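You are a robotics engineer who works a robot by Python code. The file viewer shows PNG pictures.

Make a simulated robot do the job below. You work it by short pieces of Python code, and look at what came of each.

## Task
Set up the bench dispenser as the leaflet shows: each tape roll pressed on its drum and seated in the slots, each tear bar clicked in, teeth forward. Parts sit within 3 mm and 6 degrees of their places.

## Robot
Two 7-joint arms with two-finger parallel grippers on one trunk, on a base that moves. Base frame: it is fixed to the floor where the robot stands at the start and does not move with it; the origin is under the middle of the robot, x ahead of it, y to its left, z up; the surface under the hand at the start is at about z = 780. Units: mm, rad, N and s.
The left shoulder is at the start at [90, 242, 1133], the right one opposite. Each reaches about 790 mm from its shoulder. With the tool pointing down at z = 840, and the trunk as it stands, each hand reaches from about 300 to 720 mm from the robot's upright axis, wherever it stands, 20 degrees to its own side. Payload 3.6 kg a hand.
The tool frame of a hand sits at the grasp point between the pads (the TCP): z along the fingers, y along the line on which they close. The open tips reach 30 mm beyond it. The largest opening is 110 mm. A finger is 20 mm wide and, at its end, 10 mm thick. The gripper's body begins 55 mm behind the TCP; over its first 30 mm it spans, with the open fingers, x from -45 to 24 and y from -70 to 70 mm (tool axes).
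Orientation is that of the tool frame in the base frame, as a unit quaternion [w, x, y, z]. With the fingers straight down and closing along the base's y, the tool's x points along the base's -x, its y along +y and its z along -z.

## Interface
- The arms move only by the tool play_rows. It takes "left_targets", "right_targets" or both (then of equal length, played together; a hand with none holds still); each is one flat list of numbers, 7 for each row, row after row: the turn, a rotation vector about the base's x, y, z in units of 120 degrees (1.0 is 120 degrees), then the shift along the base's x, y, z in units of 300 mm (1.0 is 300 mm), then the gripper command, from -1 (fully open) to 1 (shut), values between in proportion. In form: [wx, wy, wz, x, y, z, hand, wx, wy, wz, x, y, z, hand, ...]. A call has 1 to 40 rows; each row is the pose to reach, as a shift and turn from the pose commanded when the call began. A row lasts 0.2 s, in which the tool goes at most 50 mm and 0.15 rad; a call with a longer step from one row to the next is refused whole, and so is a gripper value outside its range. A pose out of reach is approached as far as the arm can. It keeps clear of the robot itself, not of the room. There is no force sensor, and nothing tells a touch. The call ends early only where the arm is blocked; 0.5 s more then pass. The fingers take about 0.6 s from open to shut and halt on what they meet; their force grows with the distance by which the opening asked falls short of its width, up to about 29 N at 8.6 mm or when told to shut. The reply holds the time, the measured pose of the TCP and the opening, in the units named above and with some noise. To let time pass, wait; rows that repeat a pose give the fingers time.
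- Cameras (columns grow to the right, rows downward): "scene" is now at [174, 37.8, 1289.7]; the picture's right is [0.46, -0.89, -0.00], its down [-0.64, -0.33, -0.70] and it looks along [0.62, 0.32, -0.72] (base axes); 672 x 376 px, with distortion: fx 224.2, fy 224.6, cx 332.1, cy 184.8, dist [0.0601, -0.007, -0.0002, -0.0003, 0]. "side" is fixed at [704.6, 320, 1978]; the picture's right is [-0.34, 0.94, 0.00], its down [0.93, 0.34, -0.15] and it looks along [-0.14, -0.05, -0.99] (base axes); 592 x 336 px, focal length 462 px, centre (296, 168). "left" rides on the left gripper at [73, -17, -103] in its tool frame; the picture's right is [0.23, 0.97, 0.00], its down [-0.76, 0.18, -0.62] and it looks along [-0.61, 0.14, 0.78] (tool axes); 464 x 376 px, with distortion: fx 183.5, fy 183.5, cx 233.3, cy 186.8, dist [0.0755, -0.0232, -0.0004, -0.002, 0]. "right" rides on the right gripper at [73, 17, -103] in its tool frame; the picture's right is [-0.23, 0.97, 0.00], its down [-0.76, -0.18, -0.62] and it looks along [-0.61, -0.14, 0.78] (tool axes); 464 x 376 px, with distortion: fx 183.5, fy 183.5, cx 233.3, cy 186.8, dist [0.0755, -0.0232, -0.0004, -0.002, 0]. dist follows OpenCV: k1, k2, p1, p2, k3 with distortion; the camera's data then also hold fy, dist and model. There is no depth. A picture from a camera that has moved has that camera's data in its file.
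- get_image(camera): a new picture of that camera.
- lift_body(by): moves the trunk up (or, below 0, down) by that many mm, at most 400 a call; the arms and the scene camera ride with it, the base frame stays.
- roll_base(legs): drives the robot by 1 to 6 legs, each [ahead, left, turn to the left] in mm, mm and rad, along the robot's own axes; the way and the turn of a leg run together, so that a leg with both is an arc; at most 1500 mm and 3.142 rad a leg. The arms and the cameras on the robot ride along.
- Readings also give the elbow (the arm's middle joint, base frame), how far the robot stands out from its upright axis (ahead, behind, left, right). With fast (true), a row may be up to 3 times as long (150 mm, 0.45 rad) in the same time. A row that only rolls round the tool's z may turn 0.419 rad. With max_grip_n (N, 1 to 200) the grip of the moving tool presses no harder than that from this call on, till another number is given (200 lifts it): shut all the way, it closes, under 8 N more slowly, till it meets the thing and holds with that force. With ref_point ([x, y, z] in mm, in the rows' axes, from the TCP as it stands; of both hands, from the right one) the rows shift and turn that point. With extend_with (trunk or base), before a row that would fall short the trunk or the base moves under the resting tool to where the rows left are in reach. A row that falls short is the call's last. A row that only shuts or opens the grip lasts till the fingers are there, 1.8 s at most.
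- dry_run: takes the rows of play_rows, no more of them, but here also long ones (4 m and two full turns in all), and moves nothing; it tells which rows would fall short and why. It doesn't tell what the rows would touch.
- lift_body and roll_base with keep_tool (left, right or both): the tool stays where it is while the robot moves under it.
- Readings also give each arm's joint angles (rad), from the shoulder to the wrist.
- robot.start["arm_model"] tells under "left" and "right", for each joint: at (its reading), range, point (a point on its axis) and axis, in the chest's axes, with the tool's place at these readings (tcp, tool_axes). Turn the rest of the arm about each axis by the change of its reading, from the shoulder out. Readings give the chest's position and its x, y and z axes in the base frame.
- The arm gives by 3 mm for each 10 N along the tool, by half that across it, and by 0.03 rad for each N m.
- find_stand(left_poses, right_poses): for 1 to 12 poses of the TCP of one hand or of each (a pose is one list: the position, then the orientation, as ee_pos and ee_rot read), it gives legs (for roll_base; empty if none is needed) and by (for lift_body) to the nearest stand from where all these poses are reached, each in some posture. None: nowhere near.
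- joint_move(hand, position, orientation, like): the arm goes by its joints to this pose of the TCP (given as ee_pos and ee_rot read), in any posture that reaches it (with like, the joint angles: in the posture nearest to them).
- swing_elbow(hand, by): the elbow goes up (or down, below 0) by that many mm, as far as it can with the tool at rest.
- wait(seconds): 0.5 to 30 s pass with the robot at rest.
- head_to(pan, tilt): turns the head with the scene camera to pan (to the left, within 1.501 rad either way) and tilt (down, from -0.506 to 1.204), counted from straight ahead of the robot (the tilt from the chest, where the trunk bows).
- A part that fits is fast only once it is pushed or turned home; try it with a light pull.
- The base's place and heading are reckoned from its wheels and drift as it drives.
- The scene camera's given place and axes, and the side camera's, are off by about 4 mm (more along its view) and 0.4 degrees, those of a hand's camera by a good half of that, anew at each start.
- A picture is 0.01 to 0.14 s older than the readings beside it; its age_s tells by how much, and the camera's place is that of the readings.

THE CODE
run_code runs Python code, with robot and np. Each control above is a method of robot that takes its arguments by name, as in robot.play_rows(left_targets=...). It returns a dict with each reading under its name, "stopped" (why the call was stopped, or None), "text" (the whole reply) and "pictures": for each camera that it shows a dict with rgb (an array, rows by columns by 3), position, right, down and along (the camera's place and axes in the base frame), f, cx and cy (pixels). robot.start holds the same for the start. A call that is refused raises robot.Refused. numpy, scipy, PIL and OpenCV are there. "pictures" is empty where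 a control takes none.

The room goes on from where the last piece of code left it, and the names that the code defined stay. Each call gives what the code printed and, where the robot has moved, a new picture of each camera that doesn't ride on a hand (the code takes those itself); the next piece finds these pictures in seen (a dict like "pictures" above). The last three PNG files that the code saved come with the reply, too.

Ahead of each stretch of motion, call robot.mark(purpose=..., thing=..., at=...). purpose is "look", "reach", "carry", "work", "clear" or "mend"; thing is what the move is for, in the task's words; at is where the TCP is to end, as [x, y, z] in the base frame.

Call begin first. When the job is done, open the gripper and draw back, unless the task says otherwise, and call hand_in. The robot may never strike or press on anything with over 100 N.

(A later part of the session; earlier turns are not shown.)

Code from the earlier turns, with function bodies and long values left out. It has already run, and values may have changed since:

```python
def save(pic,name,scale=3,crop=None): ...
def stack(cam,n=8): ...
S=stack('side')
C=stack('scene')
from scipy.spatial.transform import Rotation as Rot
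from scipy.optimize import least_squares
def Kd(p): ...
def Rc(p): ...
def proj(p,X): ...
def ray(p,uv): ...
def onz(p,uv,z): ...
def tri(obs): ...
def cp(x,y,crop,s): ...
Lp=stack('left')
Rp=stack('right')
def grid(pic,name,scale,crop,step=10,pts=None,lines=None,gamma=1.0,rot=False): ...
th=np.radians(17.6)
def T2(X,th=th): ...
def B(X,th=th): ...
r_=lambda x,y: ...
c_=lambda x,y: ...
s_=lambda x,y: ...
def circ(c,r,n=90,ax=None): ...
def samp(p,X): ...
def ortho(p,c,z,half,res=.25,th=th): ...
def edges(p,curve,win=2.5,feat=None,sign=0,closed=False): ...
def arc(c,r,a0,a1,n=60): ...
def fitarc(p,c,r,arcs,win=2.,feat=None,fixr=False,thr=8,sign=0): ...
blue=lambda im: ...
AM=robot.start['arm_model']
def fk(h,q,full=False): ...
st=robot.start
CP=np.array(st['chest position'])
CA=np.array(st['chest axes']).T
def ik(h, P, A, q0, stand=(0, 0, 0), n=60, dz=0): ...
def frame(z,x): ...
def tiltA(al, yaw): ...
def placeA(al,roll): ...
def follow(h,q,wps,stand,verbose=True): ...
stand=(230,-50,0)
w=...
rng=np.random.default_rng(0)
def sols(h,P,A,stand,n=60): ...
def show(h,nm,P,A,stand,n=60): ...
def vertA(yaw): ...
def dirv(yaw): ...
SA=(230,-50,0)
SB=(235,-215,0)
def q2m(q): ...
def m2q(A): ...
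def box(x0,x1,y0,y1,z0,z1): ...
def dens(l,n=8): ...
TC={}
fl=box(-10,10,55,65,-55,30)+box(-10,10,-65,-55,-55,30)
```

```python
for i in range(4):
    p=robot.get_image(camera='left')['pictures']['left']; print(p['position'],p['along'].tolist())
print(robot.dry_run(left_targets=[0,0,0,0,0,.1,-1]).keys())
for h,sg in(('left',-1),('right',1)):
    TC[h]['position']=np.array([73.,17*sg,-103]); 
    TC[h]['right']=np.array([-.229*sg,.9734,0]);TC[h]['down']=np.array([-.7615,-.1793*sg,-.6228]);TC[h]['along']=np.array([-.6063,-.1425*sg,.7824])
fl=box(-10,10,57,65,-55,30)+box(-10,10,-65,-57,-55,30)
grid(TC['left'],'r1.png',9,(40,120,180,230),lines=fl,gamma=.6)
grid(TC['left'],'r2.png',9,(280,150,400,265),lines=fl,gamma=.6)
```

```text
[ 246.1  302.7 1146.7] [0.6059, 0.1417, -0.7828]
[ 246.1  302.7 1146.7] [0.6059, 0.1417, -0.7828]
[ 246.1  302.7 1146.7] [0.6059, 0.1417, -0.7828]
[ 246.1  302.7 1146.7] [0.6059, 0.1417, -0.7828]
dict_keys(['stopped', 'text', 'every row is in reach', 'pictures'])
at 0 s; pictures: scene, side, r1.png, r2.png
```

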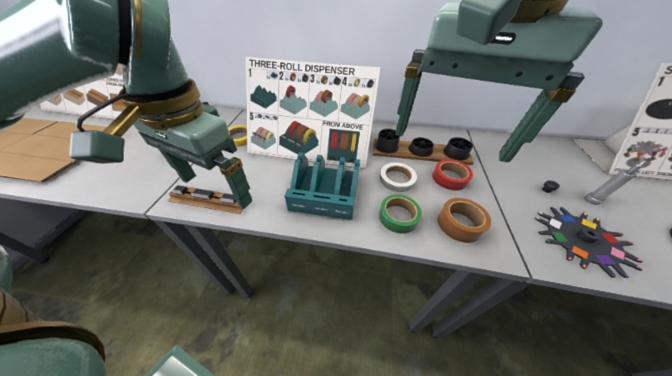

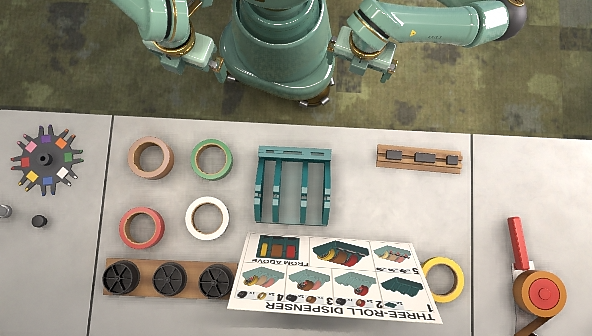

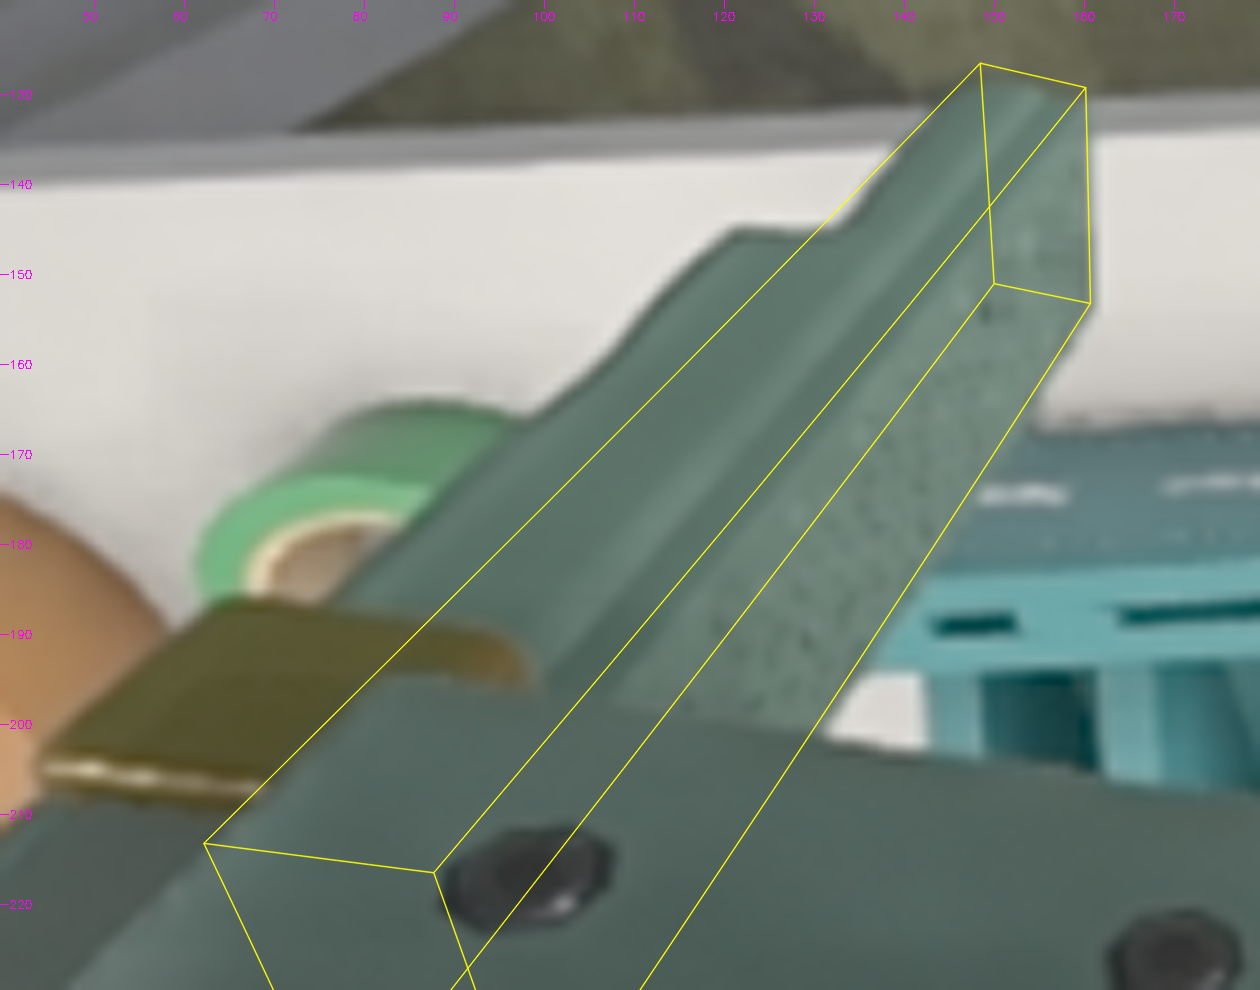

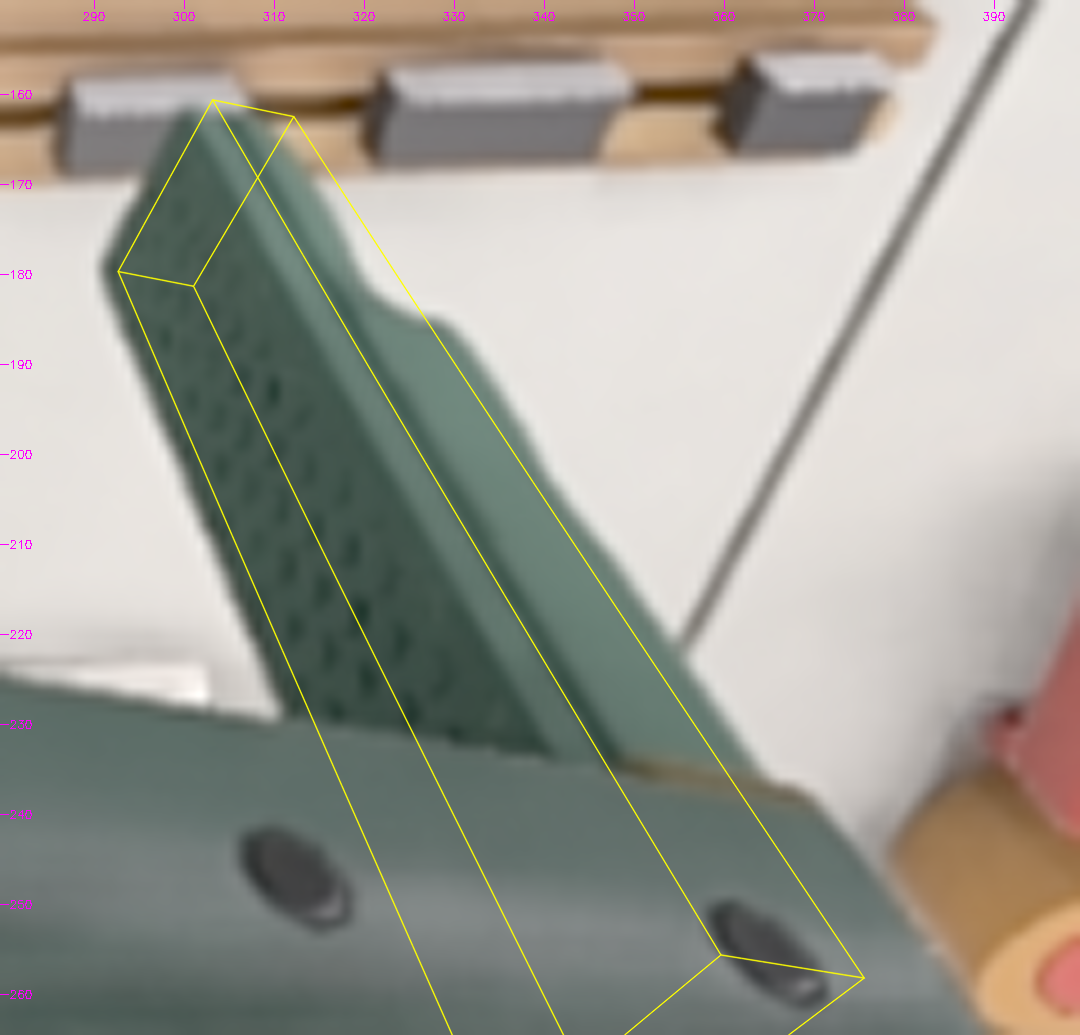

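```python
SA=(230,30,0)
for nm,P,A in [('red',(746,-294,815),tiltA(55,-15)),('drumR',(869,-333,825),tiltA(55,-10)),('brown',(568,-295,820),tiltA(55,10)),('drumL',(872,-108,830),tiltA(55,40)),('bayL',(672,125,875),placeA(55,12))]:
    show('right',nm,P,A,SA,30)
```

```text
-- red 16
    1 [ 0.32  0.86 -0.57  2.11  2.66  1.4   0.77] [ 373. -439.  922.]
    1 [ 0.69  1.06 -1.06  2.11  2.68  1.42  1.1 ] [ 416. -472.  986.]
    -1 [ 0.73  1.07 -1.11  2.11  0.36 -1.42 -1.21] [ 420. -474.  991.]
    -1 [ 1.47  1.08 -1.99  2.11  0.41 -1.44 -0.8 ] [ 481. -475. 1072.]
-- drumR 10
    -1 [ 0.72 -0.33  0.71  1.64  0.26 -1.19  2.84] [ 491. -130.  883.]
    -1 [ 0.72  0.82 -0.71  1.64  0.49 -1.05 -1.9 ] [ 454. -429.  949.]
    -1 [ 1.39  0.99 -1.69  1.64  0.45 -0.93 -1.32] [ 502. -457. 1057.]
-- brown 0
-- drumL 18
    1 [ 0.82  0.52 -0.71  1.53 -2.48  0.89 -0.39] [ 502. -351.  918.]
    1 [ 1.28  0.72 -1.47  1.53 -2.35  0.46  0.24] [ 547. -396. 1017.]
    1 [ 1.78  0.59 -2.26  1.53  2.82  0.22  1.96] [ 593. -369. 1119.]
    -1 [ 1.09  0.68 -1.18  1.53  1.1  -0.61 -2.84] [ 530. -388.  979.]
    -1 [ 1.64  0.67 -2.02  1.53  0.44 -0.23 -1.88] [ 578. -386. 1087.]
-- bayL 14
    1 [ 0.66 -0.36 -0.38  1.61  2.63  2.59  1.35] [474. -92. 888.]
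    1 [ 1.45  0.24 -1.51  1.61 -1.86  1.19  2.56] [ 616. -259. 1037.]
    1 [ 1.81  0.18 -1.96  1.61 -1.29  0.75  2.57] [ 633. -243. 1134.]
    1 [ 2.03  0.05 -2.26  1.61 -0.64  0.51  2.25] [ 628. -205. 1197.]
    -1 [ 0.75 -0.2  -0.55  1.61  1.65 -2.34  0.3 ] [ 501. -137.  888.]
    -1 [ 1.37  0.23 -1.41  1.61  1.89 -1.29  0.11] [ 609. -257. 1017.]
    -1 [ 1.64  0.23 -1.75  1.61  2.06 -0.95 -0.03] [ 628. -257. 1089.]
at 0 s; pictures: none, as the robot has not moved
```

```python
def fam(h,P,A,stand,qs,zs=(950,1000,1050,1100,1150)):
    # follow the self-motion from qs, report by elbow height
    q,e,el=ik(h,np.array(P,float),A,qs,stand,n=100)
    if e>1e-3: return [('fail',round(e,3),q)]
    out=[(q.copy(),el)]
    for sg in(1,-1):
        qq=q.copy(); prev=None
        for i in range(40):
            p,a,pts,axs=fk(h,qq,True); J=np.vstack([np.cross(axs,p-pts).T/200,axs.T]); nv=np.linalg.svd(J)[2][-1]
            nv=nv*(sg*np.sign(nv[0]) if prev is None else np.sign(nv@prev)); prev=nv
            q2,e,el=ik(h,np.array(P,float),A,qq+.12*nv,stand,n=10)
            if e>1e-3 or np.linalg.norm(q2-qq)<.03: break
            qq=q2; out.append((qq.copy(),el))
    res=[]
    for z in zs:
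        c=min(out,key=lambda o:abs(o[1][2]-z)+(1000 if o[1][1]*(1 if h=='right' else -1)>(stand[1]-200 if h=='right' else -stand[1]-200) else 0))
        if abs(c[1][2]-z)<25: res.append((c[0],c[1].round()))
    return res
qs=[.7,1.1,-1.1,2.2,.4,-1.0,-1.6]
for stand in [(230,30,0),(180,30,0),(130,0,0)]:
    for yaw in (10,35,60):
        print(stand,yaw)
        for r in fam('right',np.array([583,-292,820])-15*dirv(yaw),tiltA(55,yaw),stand,qs,(950,1050)): print('    ',*r)
```

```text
(230, 30, 0) 10
     fail 0.3 [ 1.51  1.52 -2.54  2.2  -1.   -0.89 -0.49]
(230, 30, 0) 35
(230, 30, 0) 60
(180, 30, 0) 10
     [-0.52  0.77  0.15  2.4   0.49 -0.79 -2.47] [ 149. -434.  948.]
     [-0.55  1.29 -0.08  2.4  -0.06 -0.78 -1.58] [ 232. -512. 1048.]
(180, 30, 0) 35
(180, 30, 0) 60
(130, 0, 0) 10
     [-0.16  0.94 -0.21  2.33  0.36 -0.92 -2.12] [ 181. -492.  947.]
     [ 0.65  1.35 -1.24  2.33  0.03 -0.96 -1.36] [ 271. -541. 1052.]
(130, 0, 0) 35
     [-0.    1.36 -0.44  2.16  0.68 -0.29 -2.62] [ 232. -545. 1051.]
(130, 0, 0) 60
     [ 0.    0.94 -0.01  1.9  -1.74  1.11 -1.34] [ 214. -495.  947.]
     [ 0.33  1.34 -0.65  1.9  -1.12  0.6  -1.44] [ 255. -543. 1049.]
at 0 s; pictures: none, as the robot has not moved
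```

```python
def family(h,P,A,stand,qs):
    P=np.array(P,float); q,e,el=ik(h,P,A,qs,stand,n=60)
    if e>1e-3: return []
    out=[(q.copy(),el)]
    for sg in(1,-1):
        qq=q.copy(); prev=None
        for i in range(16):
            p,a,pts,axs=fk(h,qq,True); J=np.vstack([np.cross(axs,p-pts).T/200,axs.T]); nv=np.linalg.svd(J)[2][-1]
            nv=nv*(sg*np.sign(nv[0]) if prev is None else np.sign(nv@prev)); prev=nv
            q2,e,el=ik(h,P,A,qq+.22*nv,stand,n=8)
            if e>1e-3 or np.linalg.norm(q2-qq)<.05 or el[2]<900: break
            qq=q2; out.append((qq.copy(),el))
    return out
def marg(h,q):
    lo,hi=np.array(AM[h]['range']).T; return min((q-lo).min(),(hi-q).min(),abs(q[5]))
import time;t0=time.time()
for stand in [(215,130,0),(200,200,0),(150,0,0),(120,-40,0)]:
    for yaw in (-25,0,20):
        f=family('right',np.array([583,-292,820])-15*dirv(yaw),tiltA(55,yaw),stand,[-.1,1.0,-.3,2.2,.3,-1.0,-1.8])
        if f:
            b=max(f,key=lambda o:marg('right',o[0])); print(stand,yaw,round(marg('right',b[0]),2),b[0],b[1].round(),'z range',min(o[1][2] for o in f).round(),max(o[1][2] for o in f).round())
        else: print(stand,yaw,None)
print(time.time()-t0)
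```

```text
(215, 130, 0) -25 0.07 [ 1.06  1.56 -1.89  2.44  0.08 -1.53 -0.62] [ 324. -424. 1105.] z range 907.0 1105.0
(215, 130, 0) 0 None
(215, 130, 0) 20 0.35 [ 1.    1.82 -1.81  2.16 -1.38 -0.37 -0.37] [ 266. -422. 1162.] z range 1108.0 1216.0
(200, 200, 0) -25 0.23 [-0.87  1.07  0.4   2.28  0.1  -0.99 -1.38] [ 182. -322. 1042.] z range 921.0 1090.0
(200, 200, 0) 0 0.39 [ 1.46  1.87 -2.15  2.12 -0.68 -0.41 -0.88] [ 221. -348. 1139.] z range 1103.0 1218.0
(200, 200, 0) 20 None
(150, 0, 0) -25 0.13 [-0.05  0.49 -0.38  2.38  0.05 -1.69 -1.63] [ 199. -381.  855.] z range 855.0 855.0
(150, 0, 0) 0 0.11 [ 1.64  1.19 -2.41  2.41  0.08 -1.42 -0.75] [ 371. -526. 1095.] z range 904.0 1107.0
(150, 0, 0) 20 0.19 [ 1.67  1.42 -2.37  2.32 -0.26 -0.75 -1.17] [ 307. -548. 1106.] z range 913.0 1113.0
(120, -40, 0) -25 0.23 [ 0.11  0.4  -0.51  2.28  0.04 -1.79 -1.6 ] [ 212. -390.  839.] z range 839.0 839.0
(120, -40, 0) 0 0.17 [ 1.66  0.98 -2.36  2.35  0.27 -1.54 -0.65] [ 398. -531. 1092.] z range 899.0 1117.0
(120, -40, 0) 20 0.22 [ 1.63  1.22 -2.29  2.29 -0.1  -0.9  -1.12] [ 334. -569. 1097.] z range 916.0 1120.0
0.4947681427001953
at 0 s; pictures: none, as the robot has not moved
```

```python
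cur=dict(robot.start)
def upd(r):
    for k,v in r.items():
        if k not in('pictures',): cur[k]=v
    if r.get('stopped'): print('STOPPED',r['stopped'])
    return r
def drive(d,s,hd=0):
    x,y,h=cur['robot x, y, heading']; T=B((d,s,0))[:2]-[x,y]; dh=th+hd-h
    R2=lambda a:np.array([[np.cos(a),-np.sin(a)],[np.sin(a),np.cos(a)]])
    v=R2(-h-dh/2)@T/(np.sinc(dh/2/np.pi))
    r=upd(robot.roll_base(legs=[[float(v[0]),float(v[1]),float(dh)]])); print(r['text'])
    x,y,h=cur['robot x, y, heading']; print('stand',T2((x,y,0)),np.degrees(h-th)); return r
robot.mark(purpose='reach',thing='red tape roll',at=B((746,-300,815)).tolist())
drive(140,-10)
robot.mark(purpose='look',thing='tape rolls, drums and dispenser',at=cur['right_ee_pos'])
r=upd(robot.head_to(pan=-0.15,tilt=0.78)); print(r['text'])
```

```text
time: 2.5
left_ee_pos: [349.2, 429.5, 1045.7]
left_ee_rot: [0.0, -0.149, 0.989, 0.0]
left_gripper_width: 110.0
left_joint angles: [1.552, 1.391, -0.894, 2.435, 2.845, -2.435, 2.023]
left_elbow: [139.7, 601.1, 1134.5]
right_ee_pos: [576.3, 184.8, 1144.7]
right_ee_rot: [0.001, -0.149, 0.989, 0.0]
right_gripper_width: 110.2
right_joint angles: [2.363, 0.106, -1.712, 1.388, -1.625, 1.976, -2.539]
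right_elbow: [544.8, -102.6, 1304.8]
trunk travel left (down, up): [-250.0, 513.0]
robot x, y, heading: [136.7, 30.9, 0.295]
stands out: [522.0, 312.0, 614.0, 310.0]
chest position: [204.9, 52.2, 1138.4]
chest axes: [[0.9376, 0.2873, -0.196], [-0.293, 0.9561, -0.0003], [0.1873, 0.0577, 0.9806]]
head pan, tilt: [0.478, 0.799]
stand [139.64 -11.88   0.  ] -0.6977450436407182
time: 3.9
left_ee_pos: [349.6, 429.4, 1045.5]
left_ee_rot: [0.0, -0.149, 0.989, 0.0]
left_gripper_width: 110.0
left_joint angles: [1.552, 1.391, -0.894, 2.435, 2.845, -2.435, 2.023]
left_elbow: [139.7, 601.1, 1134.5]
right_ee_pos: [576.8, 184.6, 1144.4]
right_ee_rot: [0.0, -0.148, 0.989, 0.0]
right_gripper_width: 110.2
right_joint angles: [2.363, 0.108, -1.712, 1.388, -1.625, 1.976, -2.539]
right_elbow: [543.8, -100.1, 1306.7]
trunk travel left (down, up): [-250.0, 513.0]
robot x, y, heading: [136.5, 30.8, 0.295]
stands out: [523.0, 312.0, 614.0, 310.0]
chest position: [205.3, 52.1, 1138.3]
chest axes: [[0.9376, 0.287, -0.1965], [-0.2927, 0.9562, -0.0002], [0.1878, 0.0577, 0.9805]]
head pan, tilt: [-0.148, 0.78]
at 4 s; pictures: scene, side
```

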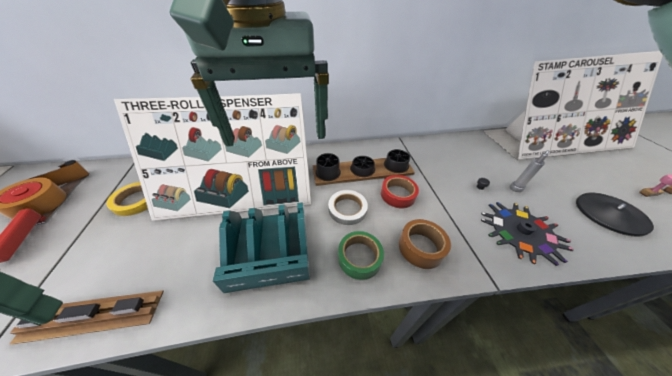

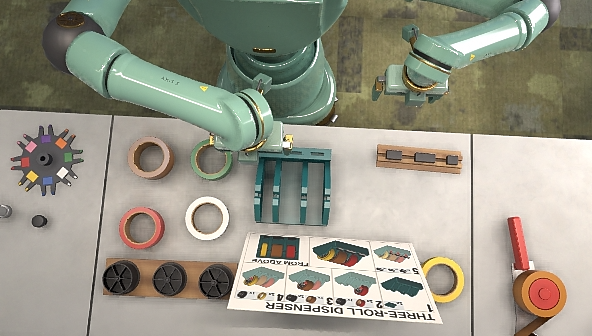

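```python
C2=stack('scene');R2=stack('right');L2=stack('left')
def toolpose(h,p): # camera in tool frame by readings
    A=q2m(cur[h+'_ee_rot']);P=np.array(cur[h+'_ee_pos']); return A.T@(p['position']-P),(Rc(p)@A).round(4).tolist()
print(toolpose('right',R2),toolpose('left',L2))
grid(R2,'r.png',3,(0,0,464,260),step=20)
grid(C2,'c1.png',8,(130,90,320,225),step=0)
grid(C2,'c2.png',9,(305,140,460,285),step=10,gamma=.7)
```

```text
(array([  74.04,   16.39, -101.9 ]), [[-0.2261, 0.9741, 0.0013], [-0.7628, -0.1762, -0.6222], [-0.6059, -0.1417, 0.7829]]) (array([  72.83,  -15.95, -101.6 ]), [[0.2265, 0.9741, -0.0009], [-0.7627, 0.1767, -0.6221], [-0.6057, 0.1414, 0.7829]])
at 4 s; pictures: r.png, c1.png, c2.png
```

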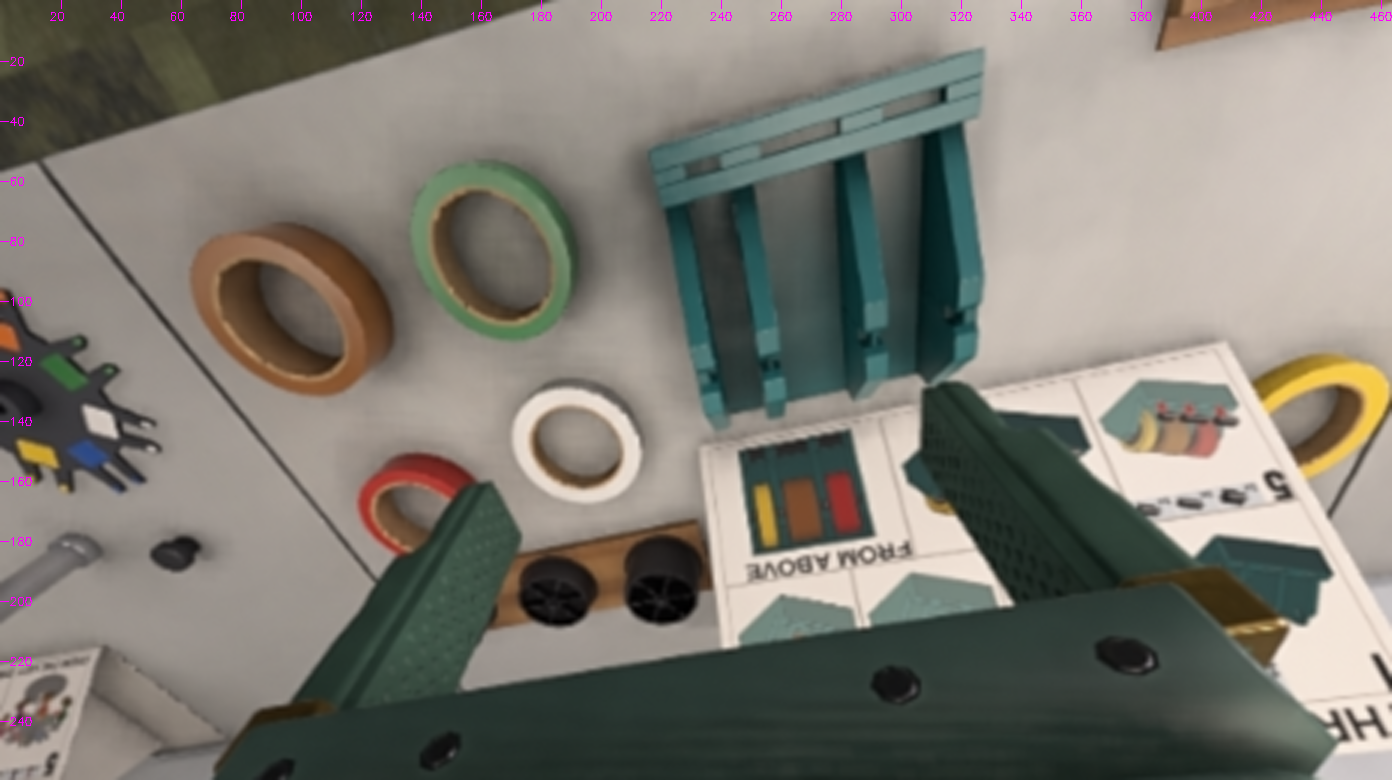

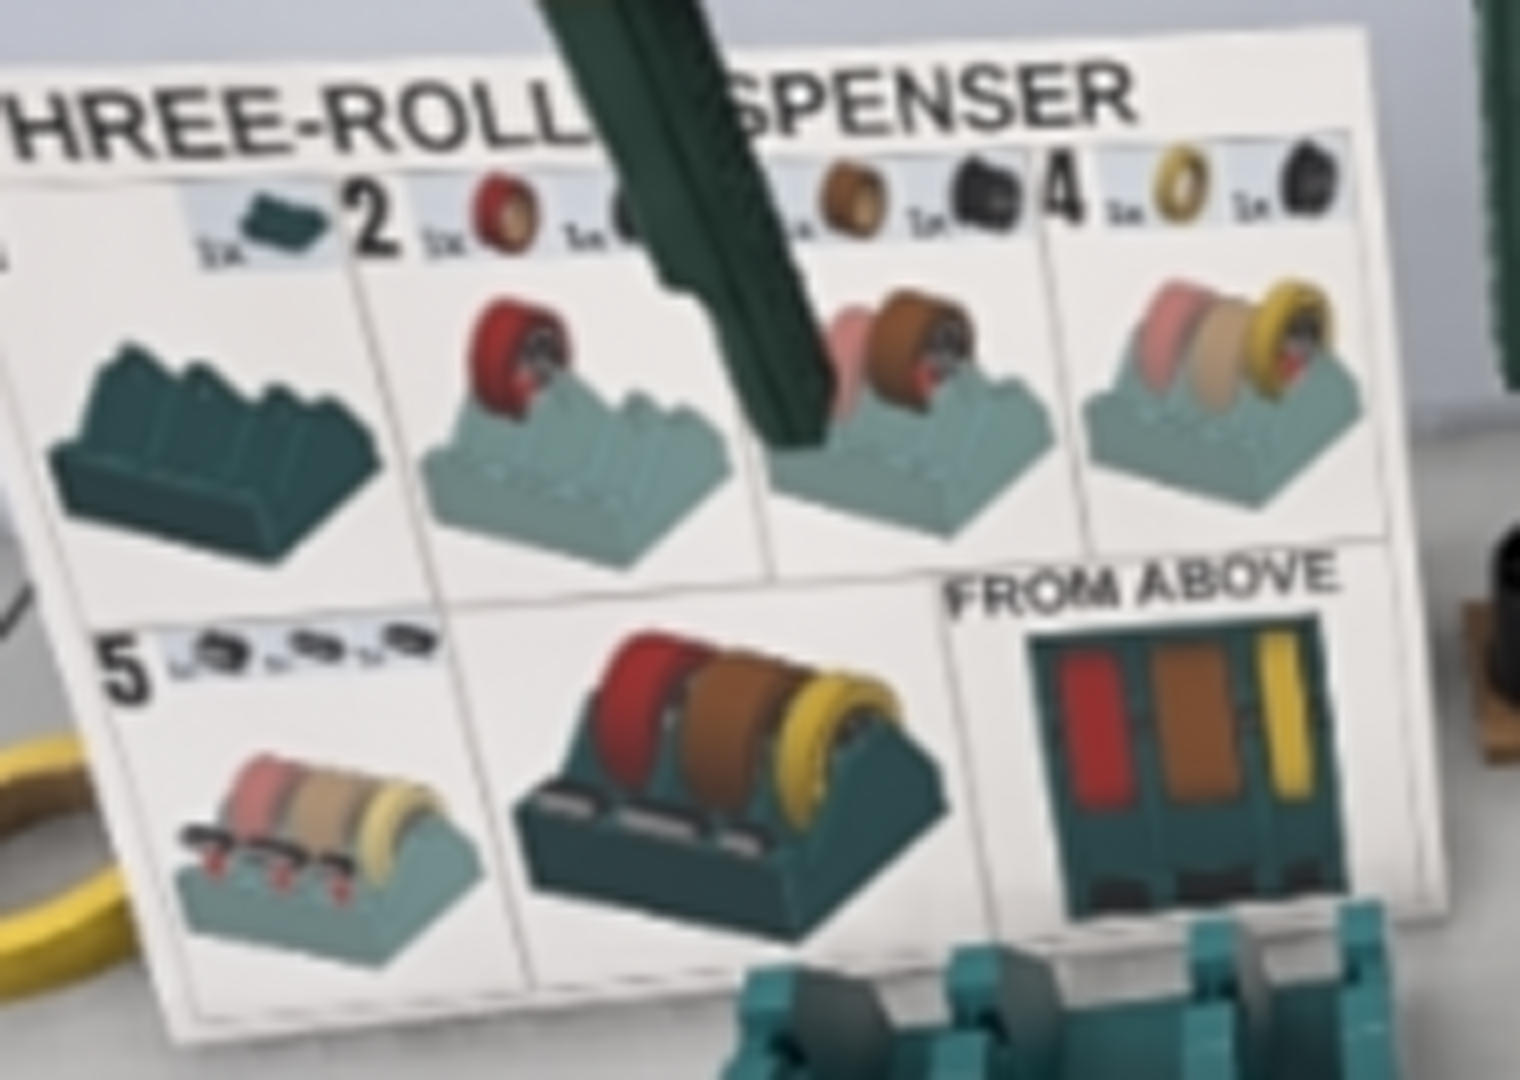

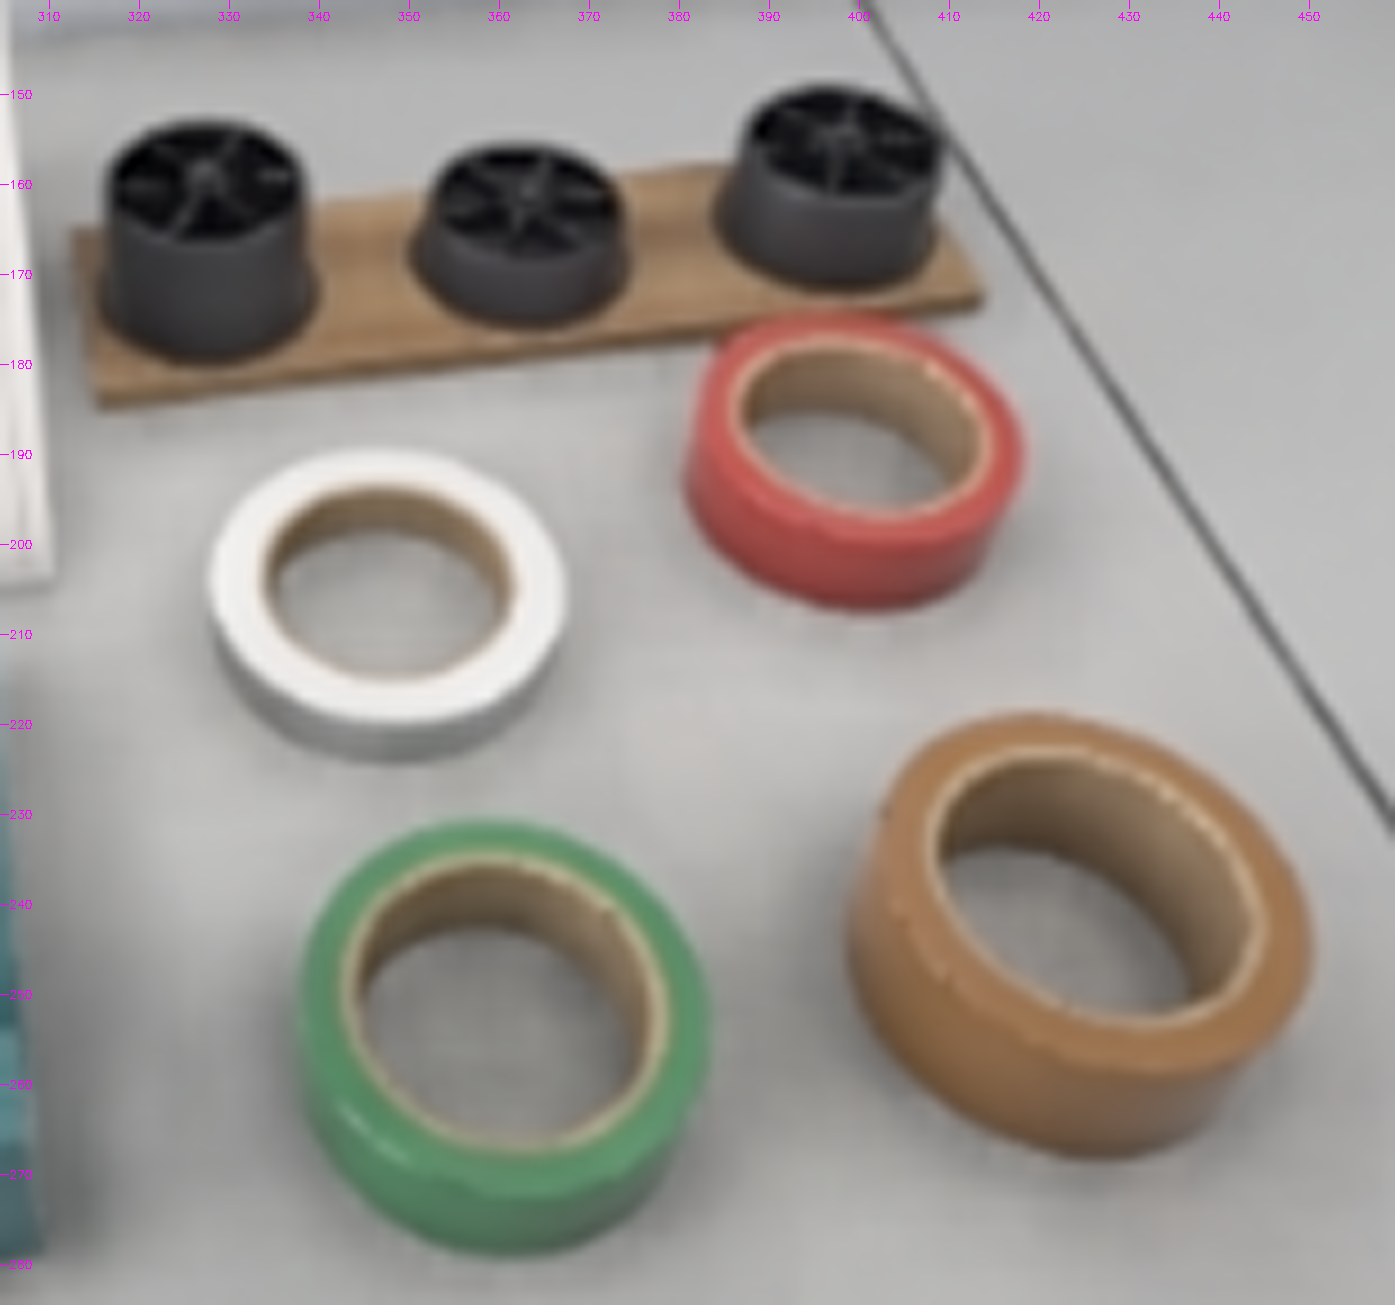

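```python
RZ=Rot.from_euler('z',th).as_matrix()
def stand_now():
    x,y,h=cur['robot x, y, heading']; p=T2((x,y,0)); return (p[0],p[1],h-th)
def world(h,q,stand=None):
    stand=stand or stand_now(); Rz=Rot.from_euler('z',stand[2]).as_matrix(); c=np.array([stand[0],stand[1],0])+Rz@(CP-[-1,1.6,0]); ca=Rz@CA
    p,a,pts,_=fk(h,q,True); return c+ca@p,ca@a,c+pts@ca.T
SR=stand_now(); print(SR)
Ppre=np.array([700,-291,915.]);Apre=tiltA(55,-8)
f=family('right',Ppre,Apre,SR,[.7,1.1,-1.1,2.1,.4,-1.0,-1.6])
for q,el in sorted(f,key=lambda o:o[1][2])[::2]: print(q,el.round())
qg=min(f,key=lambda o:abs(o[1][2]-1080))[0]; q0=np.array(cur['right_joint angles'])
for t in np.linspace(0,1,11):
    p,a,pts=world('right',q0+(qg-q0)*t); print(round(t,1),p.round(),a[:,2],pts[3].round())
```

```text
(np.float64(139.42351878885097), np.float64(-11.915217519412906), np.float64(-0.012177948351002055))
[ 0.62  0.73 -0.54  2.15  0.67 -1.66 -1.76] [ 348. -455.  923.]
[ 0.82  0.9  -0.82  2.15  0.7  -1.6  -1.56] [ 364. -489.  974.]
[ 1.06  1.   -1.12  2.15  0.72 -1.54 -1.39] [ 378. -506. 1019.]
[ 1.33  1.04 -1.44  2.15  0.72 -1.48 -1.26] [ 392. -512. 1058.]
[ 1.6   1.03 -1.76  2.15  0.72 -1.43 -1.13] [ 405. -512. 1097.]
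[ 1.86  0.98 -2.07  2.15  0.71 -1.37 -0.99] [ 419. -504. 1137.]
[ 2.09  0.88 -2.37  2.15  0.68 -1.29 -0.82] [ 435. -485. 1182.]
[ 2.22  0.77 -2.54  2.15  0.66 -1.24 -0.69] [ 447. -465. 1213.]
0.0 [ 605.   -0. 1145.] [-0.  0. -1.] [ 489. -264. 1306.]
0.1 [ 607.   22. 1122.] [-0.08  0.28 -0.96] [ 502. -293. 1281.]
0.2 [ 608.   44. 1116.] [-0.14  0.56 -0.82] [ 509. -322. 1254.]
0.3 [ 616.   58. 1123.] [-0.13  0.79 -0.6 ] [ 511. -351. 1226.]
0.4 [ 639.   57. 1135.] [-0.02  0.94 -0.34] [ 509. -378. 1198.]
0.5 [ 675.   35. 1140.] [ 0.19  0.97 -0.14] [ 501. -405. 1171.]
0.6 [ 716.   -8. 1126.] [ 0.46  0.89 -0.03] [ 488. -430. 1145.]
0.7 [ 749.  -69. 1090.] [ 0.71  0.7  -0.05] [ 471. -453. 1123.]
0.8 [ 761. -141. 1035.] [ 0.87  0.45 -0.19] [ 450. -475. 1103.]
0.9 [ 744. -217.  972.] [ 0.91  0.17 -0.39] [ 425. -495. 1088.]
1.0 [ 700. -291.  915.] [ 0.81 -0.11 -0.57] [ 398. -513. 1077.]
at 4 s; pictures: none, as the robot has not moved
```

```python
def pose(h): return T2(cur[h+'_ee_pos']), RZ.T@q2m(cur[h+'_ee_rot'])
CMD={}
def status(h):
    P,A=pose(h); s=f"t={cur['time']} {h} P={P} w={cur[h+'_gripper_width']} q={np.array(cur[h+'_joint angles'])} elbow={T2(cur[h+'_elbow']).round()} chest z {cur['chest position'][2]}"
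    if h in CMD: s+=f"\n   err pos {P-CMD[h][0]} rot(deg) {np.degrees(Rot.from_matrix(A@CMD[h][1].T).as_rotvec())}"
    print(s)
def jmove(h,P,A,like):
    r=upd(robot.joint_move(hand=h,position=B(P).tolist(),orientation=m2q(RZ@A),like=[float(x) for x in like])); CMD[h]=(np.array(P,float),A.copy()); status(h); return r
GRIP={'left':-1.,'right':-1.}
robot.mark(purpose='reach',thing='red tape roll',at=B((747,-298,813)).tolist())
r=jmove('right',Ppre,Apre,qg); print(r['text'])
R3=stack('right',5); print(toolpose('right',R3))
grid(R3,'r.png',3,(0,0,464,260),step=20,gamma=.8,lines=[arc((762,-300,813),52.5,0,360),arc((762,-300,813),38,0,360),arc((885,-336,826),37,0,360),arc((885,-217,814),37,0,360)])
```

```text
t=8.6 right P=[ 700.65 -290.87  914.7 ] w=110.2 q=[ 1.43  1.05 -1.57  2.15  0.71 -1.45 -1.22] elbow=[ 394. -511. 1071.] chest z 1138.8
   err pos [ 0.65  0.13 -0.3 ] rot(deg) [-0.02 -0.29  0.26]
time: 8.6
left_ee_pos: [349.7, 429.2, 1045.6]
left_ee_rot: [0.0, -0.149, 0.989, 0.0]
left_gripper_width: 110.0
left_joint angles: [1.571, 1.395, -0.918, 2.435, 2.836, -2.423, 2.011]
left_elbow: [138.8, 600.8, 1136.0]
right_ee_pos: [755.8, -65.4, 914.7]
right_ee_rot: [-0.04, 0.882, 0.076, 0.462]
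right_gripper_width: 110.2
right_joint angles: [1.433, 1.049, -1.567, 2.152, 0.714, -1.452, -1.216]
right_elbow: [529.9, -368.4, 1070.9]
trunk travel left (down, up): [-250.0, 513.0]
robot x, y, heading: [136.5, 30.8, 0.295]
stands out: [601.0, 312.0, 614.0, 560.0]
chest position: [205.1, 51.9, 1138.8]
chest axes: [[0.9377, 0.287, -0.196], [-0.2927, 0.9562, -0.0001], [0.1874, 0.0574, 0.9806]]
head pan, tilt: [-0.148, 0.78]
(array([  73.67,   17.55, -102.65]), [[-0.2285, 0.9735, -0.0019], [-0.7603, -0.1797, -0.6243], [-0.6081, -0.1412, 0.7813]])
at 9 s; pictures: scene, side, r.png
```

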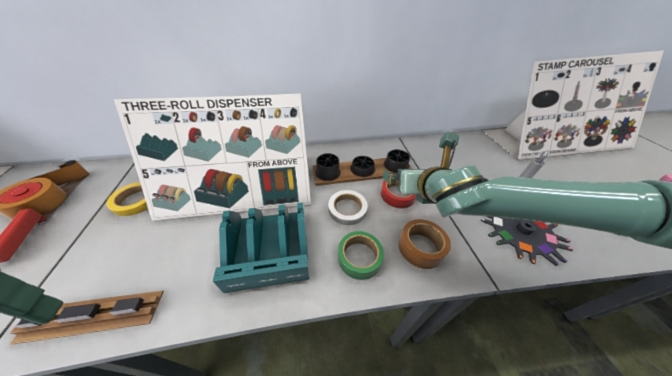

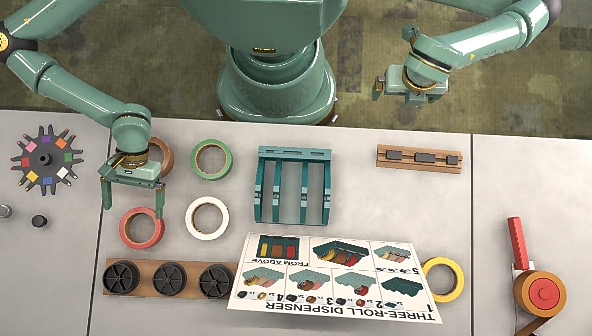

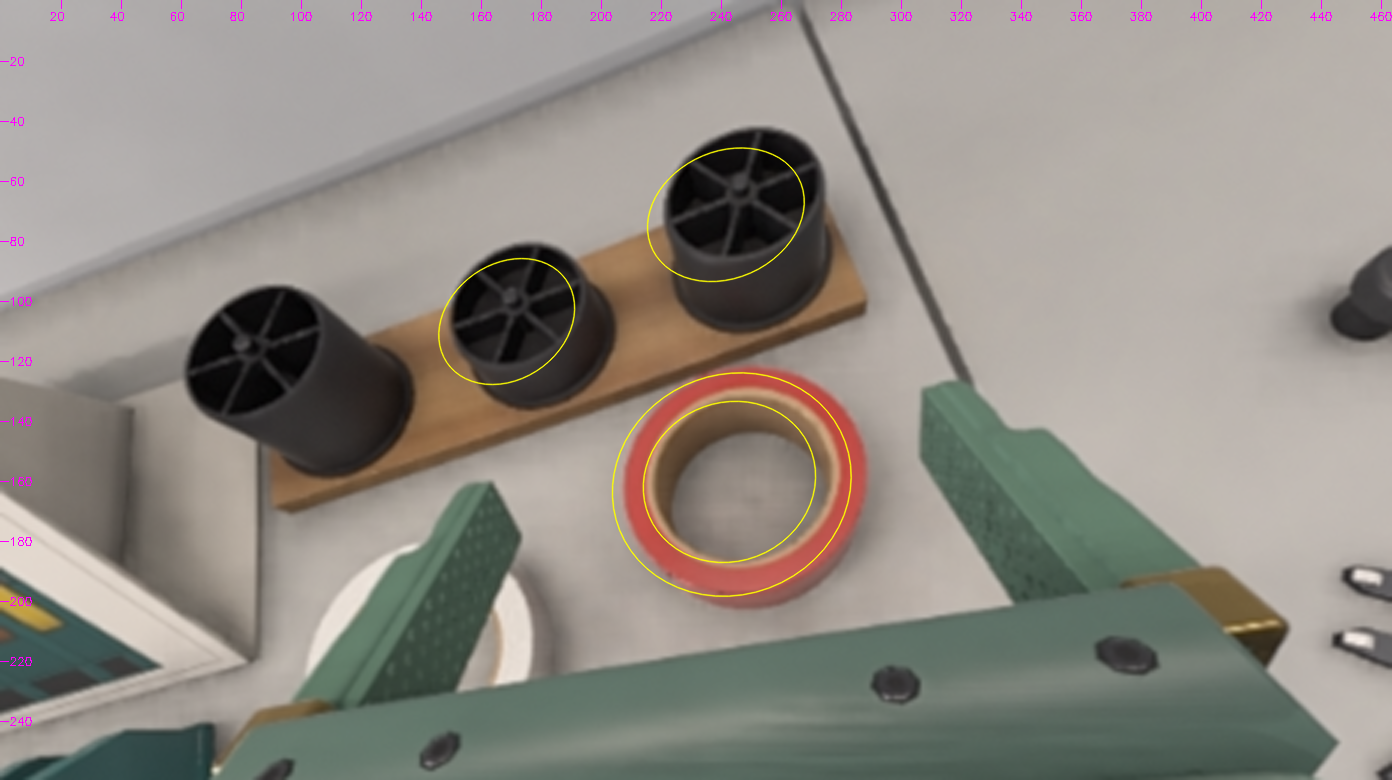

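```python
def mfit(model,x0,free,win=2.,its=3,thr=6,prior=None,verbose=True):
    """model(x)-> list of (pic, curve3D(base), feat, sign). x dict."""
    x=dict(x0)
    for it in range(its):
        M=model(x); E=[edges(m[0],m[1],win if it<its-1 else min(win,1.2),m[2] if len(m)>2 else None,m[3] if len(m)>3 else 0) for m in M]
        def f(v):
            y=dict(x); y.update(zip(free,v)); res=[]
            for m,(e,n,w_) in zip(model(y),E):
                k=w_>thr; res.append(((proj(m[0],m[1])-e)*n).sum(1)[k])
            if prior: res.append([(y[k]-a)/b for k,(a,b) in prior.items()])
            return np.concatenate(res)
        s=least_squares(f,[x[k] for k in free],loss='soft_l1',f_scale=.3); x.update(zip(free,s.x))
    if verbose:
        sd=np.sqrt(np.diag(np.linalg.pinv(s.jac.T@s.jac)))*np.std(s.fun)*2
        print({k:(round(float(x[k]),2),round(float(e),2)) for k,e in zip(free,sd)},'rms',np.std(s.fun).round(2),len(s.fun))
    return x
def mred(x):
    c=(x['d'],x['s'],x['z']); b=(x['d'],x['s'],x['zb'])
    return [(R3,arc(c,x['R'],-100,100)),(R3,arc(c,x['ri'],-80,80)),(R3,arc(b,x['ri'],-70,70)),(R3,arc(b,x['R'],150,210,20)),(R3,arc(c,x['ri'],130,230,30))]
x=mfit(mred,dict(d=762,s=-306,z=815,zb=780,R=52.5,ri=38.1),['d','s','z','zb','R'],win=2.5)
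grid(R3,'r.png',8,(195,35,305,210),gamma=.55,lines=[m[1] for m in mred(x)])
grid(R3,'r2.png',9,(55,70,215,175),gamma=.5)
grid(R2,'r3.png',12,(110,140,240,215),gamma=.6,lines=[m[1] for m in mred(x)])
```

```text
{'d': (759.19, 0.21), 's': (-305.77, 0.06), 'z': (817.71, 0.38), 'zb': (784.48, 0.4), 'R': (51.92, 0.12)} rms 0.18 208
at 9 s; pictures: r.png, r2.png, r3.png
```

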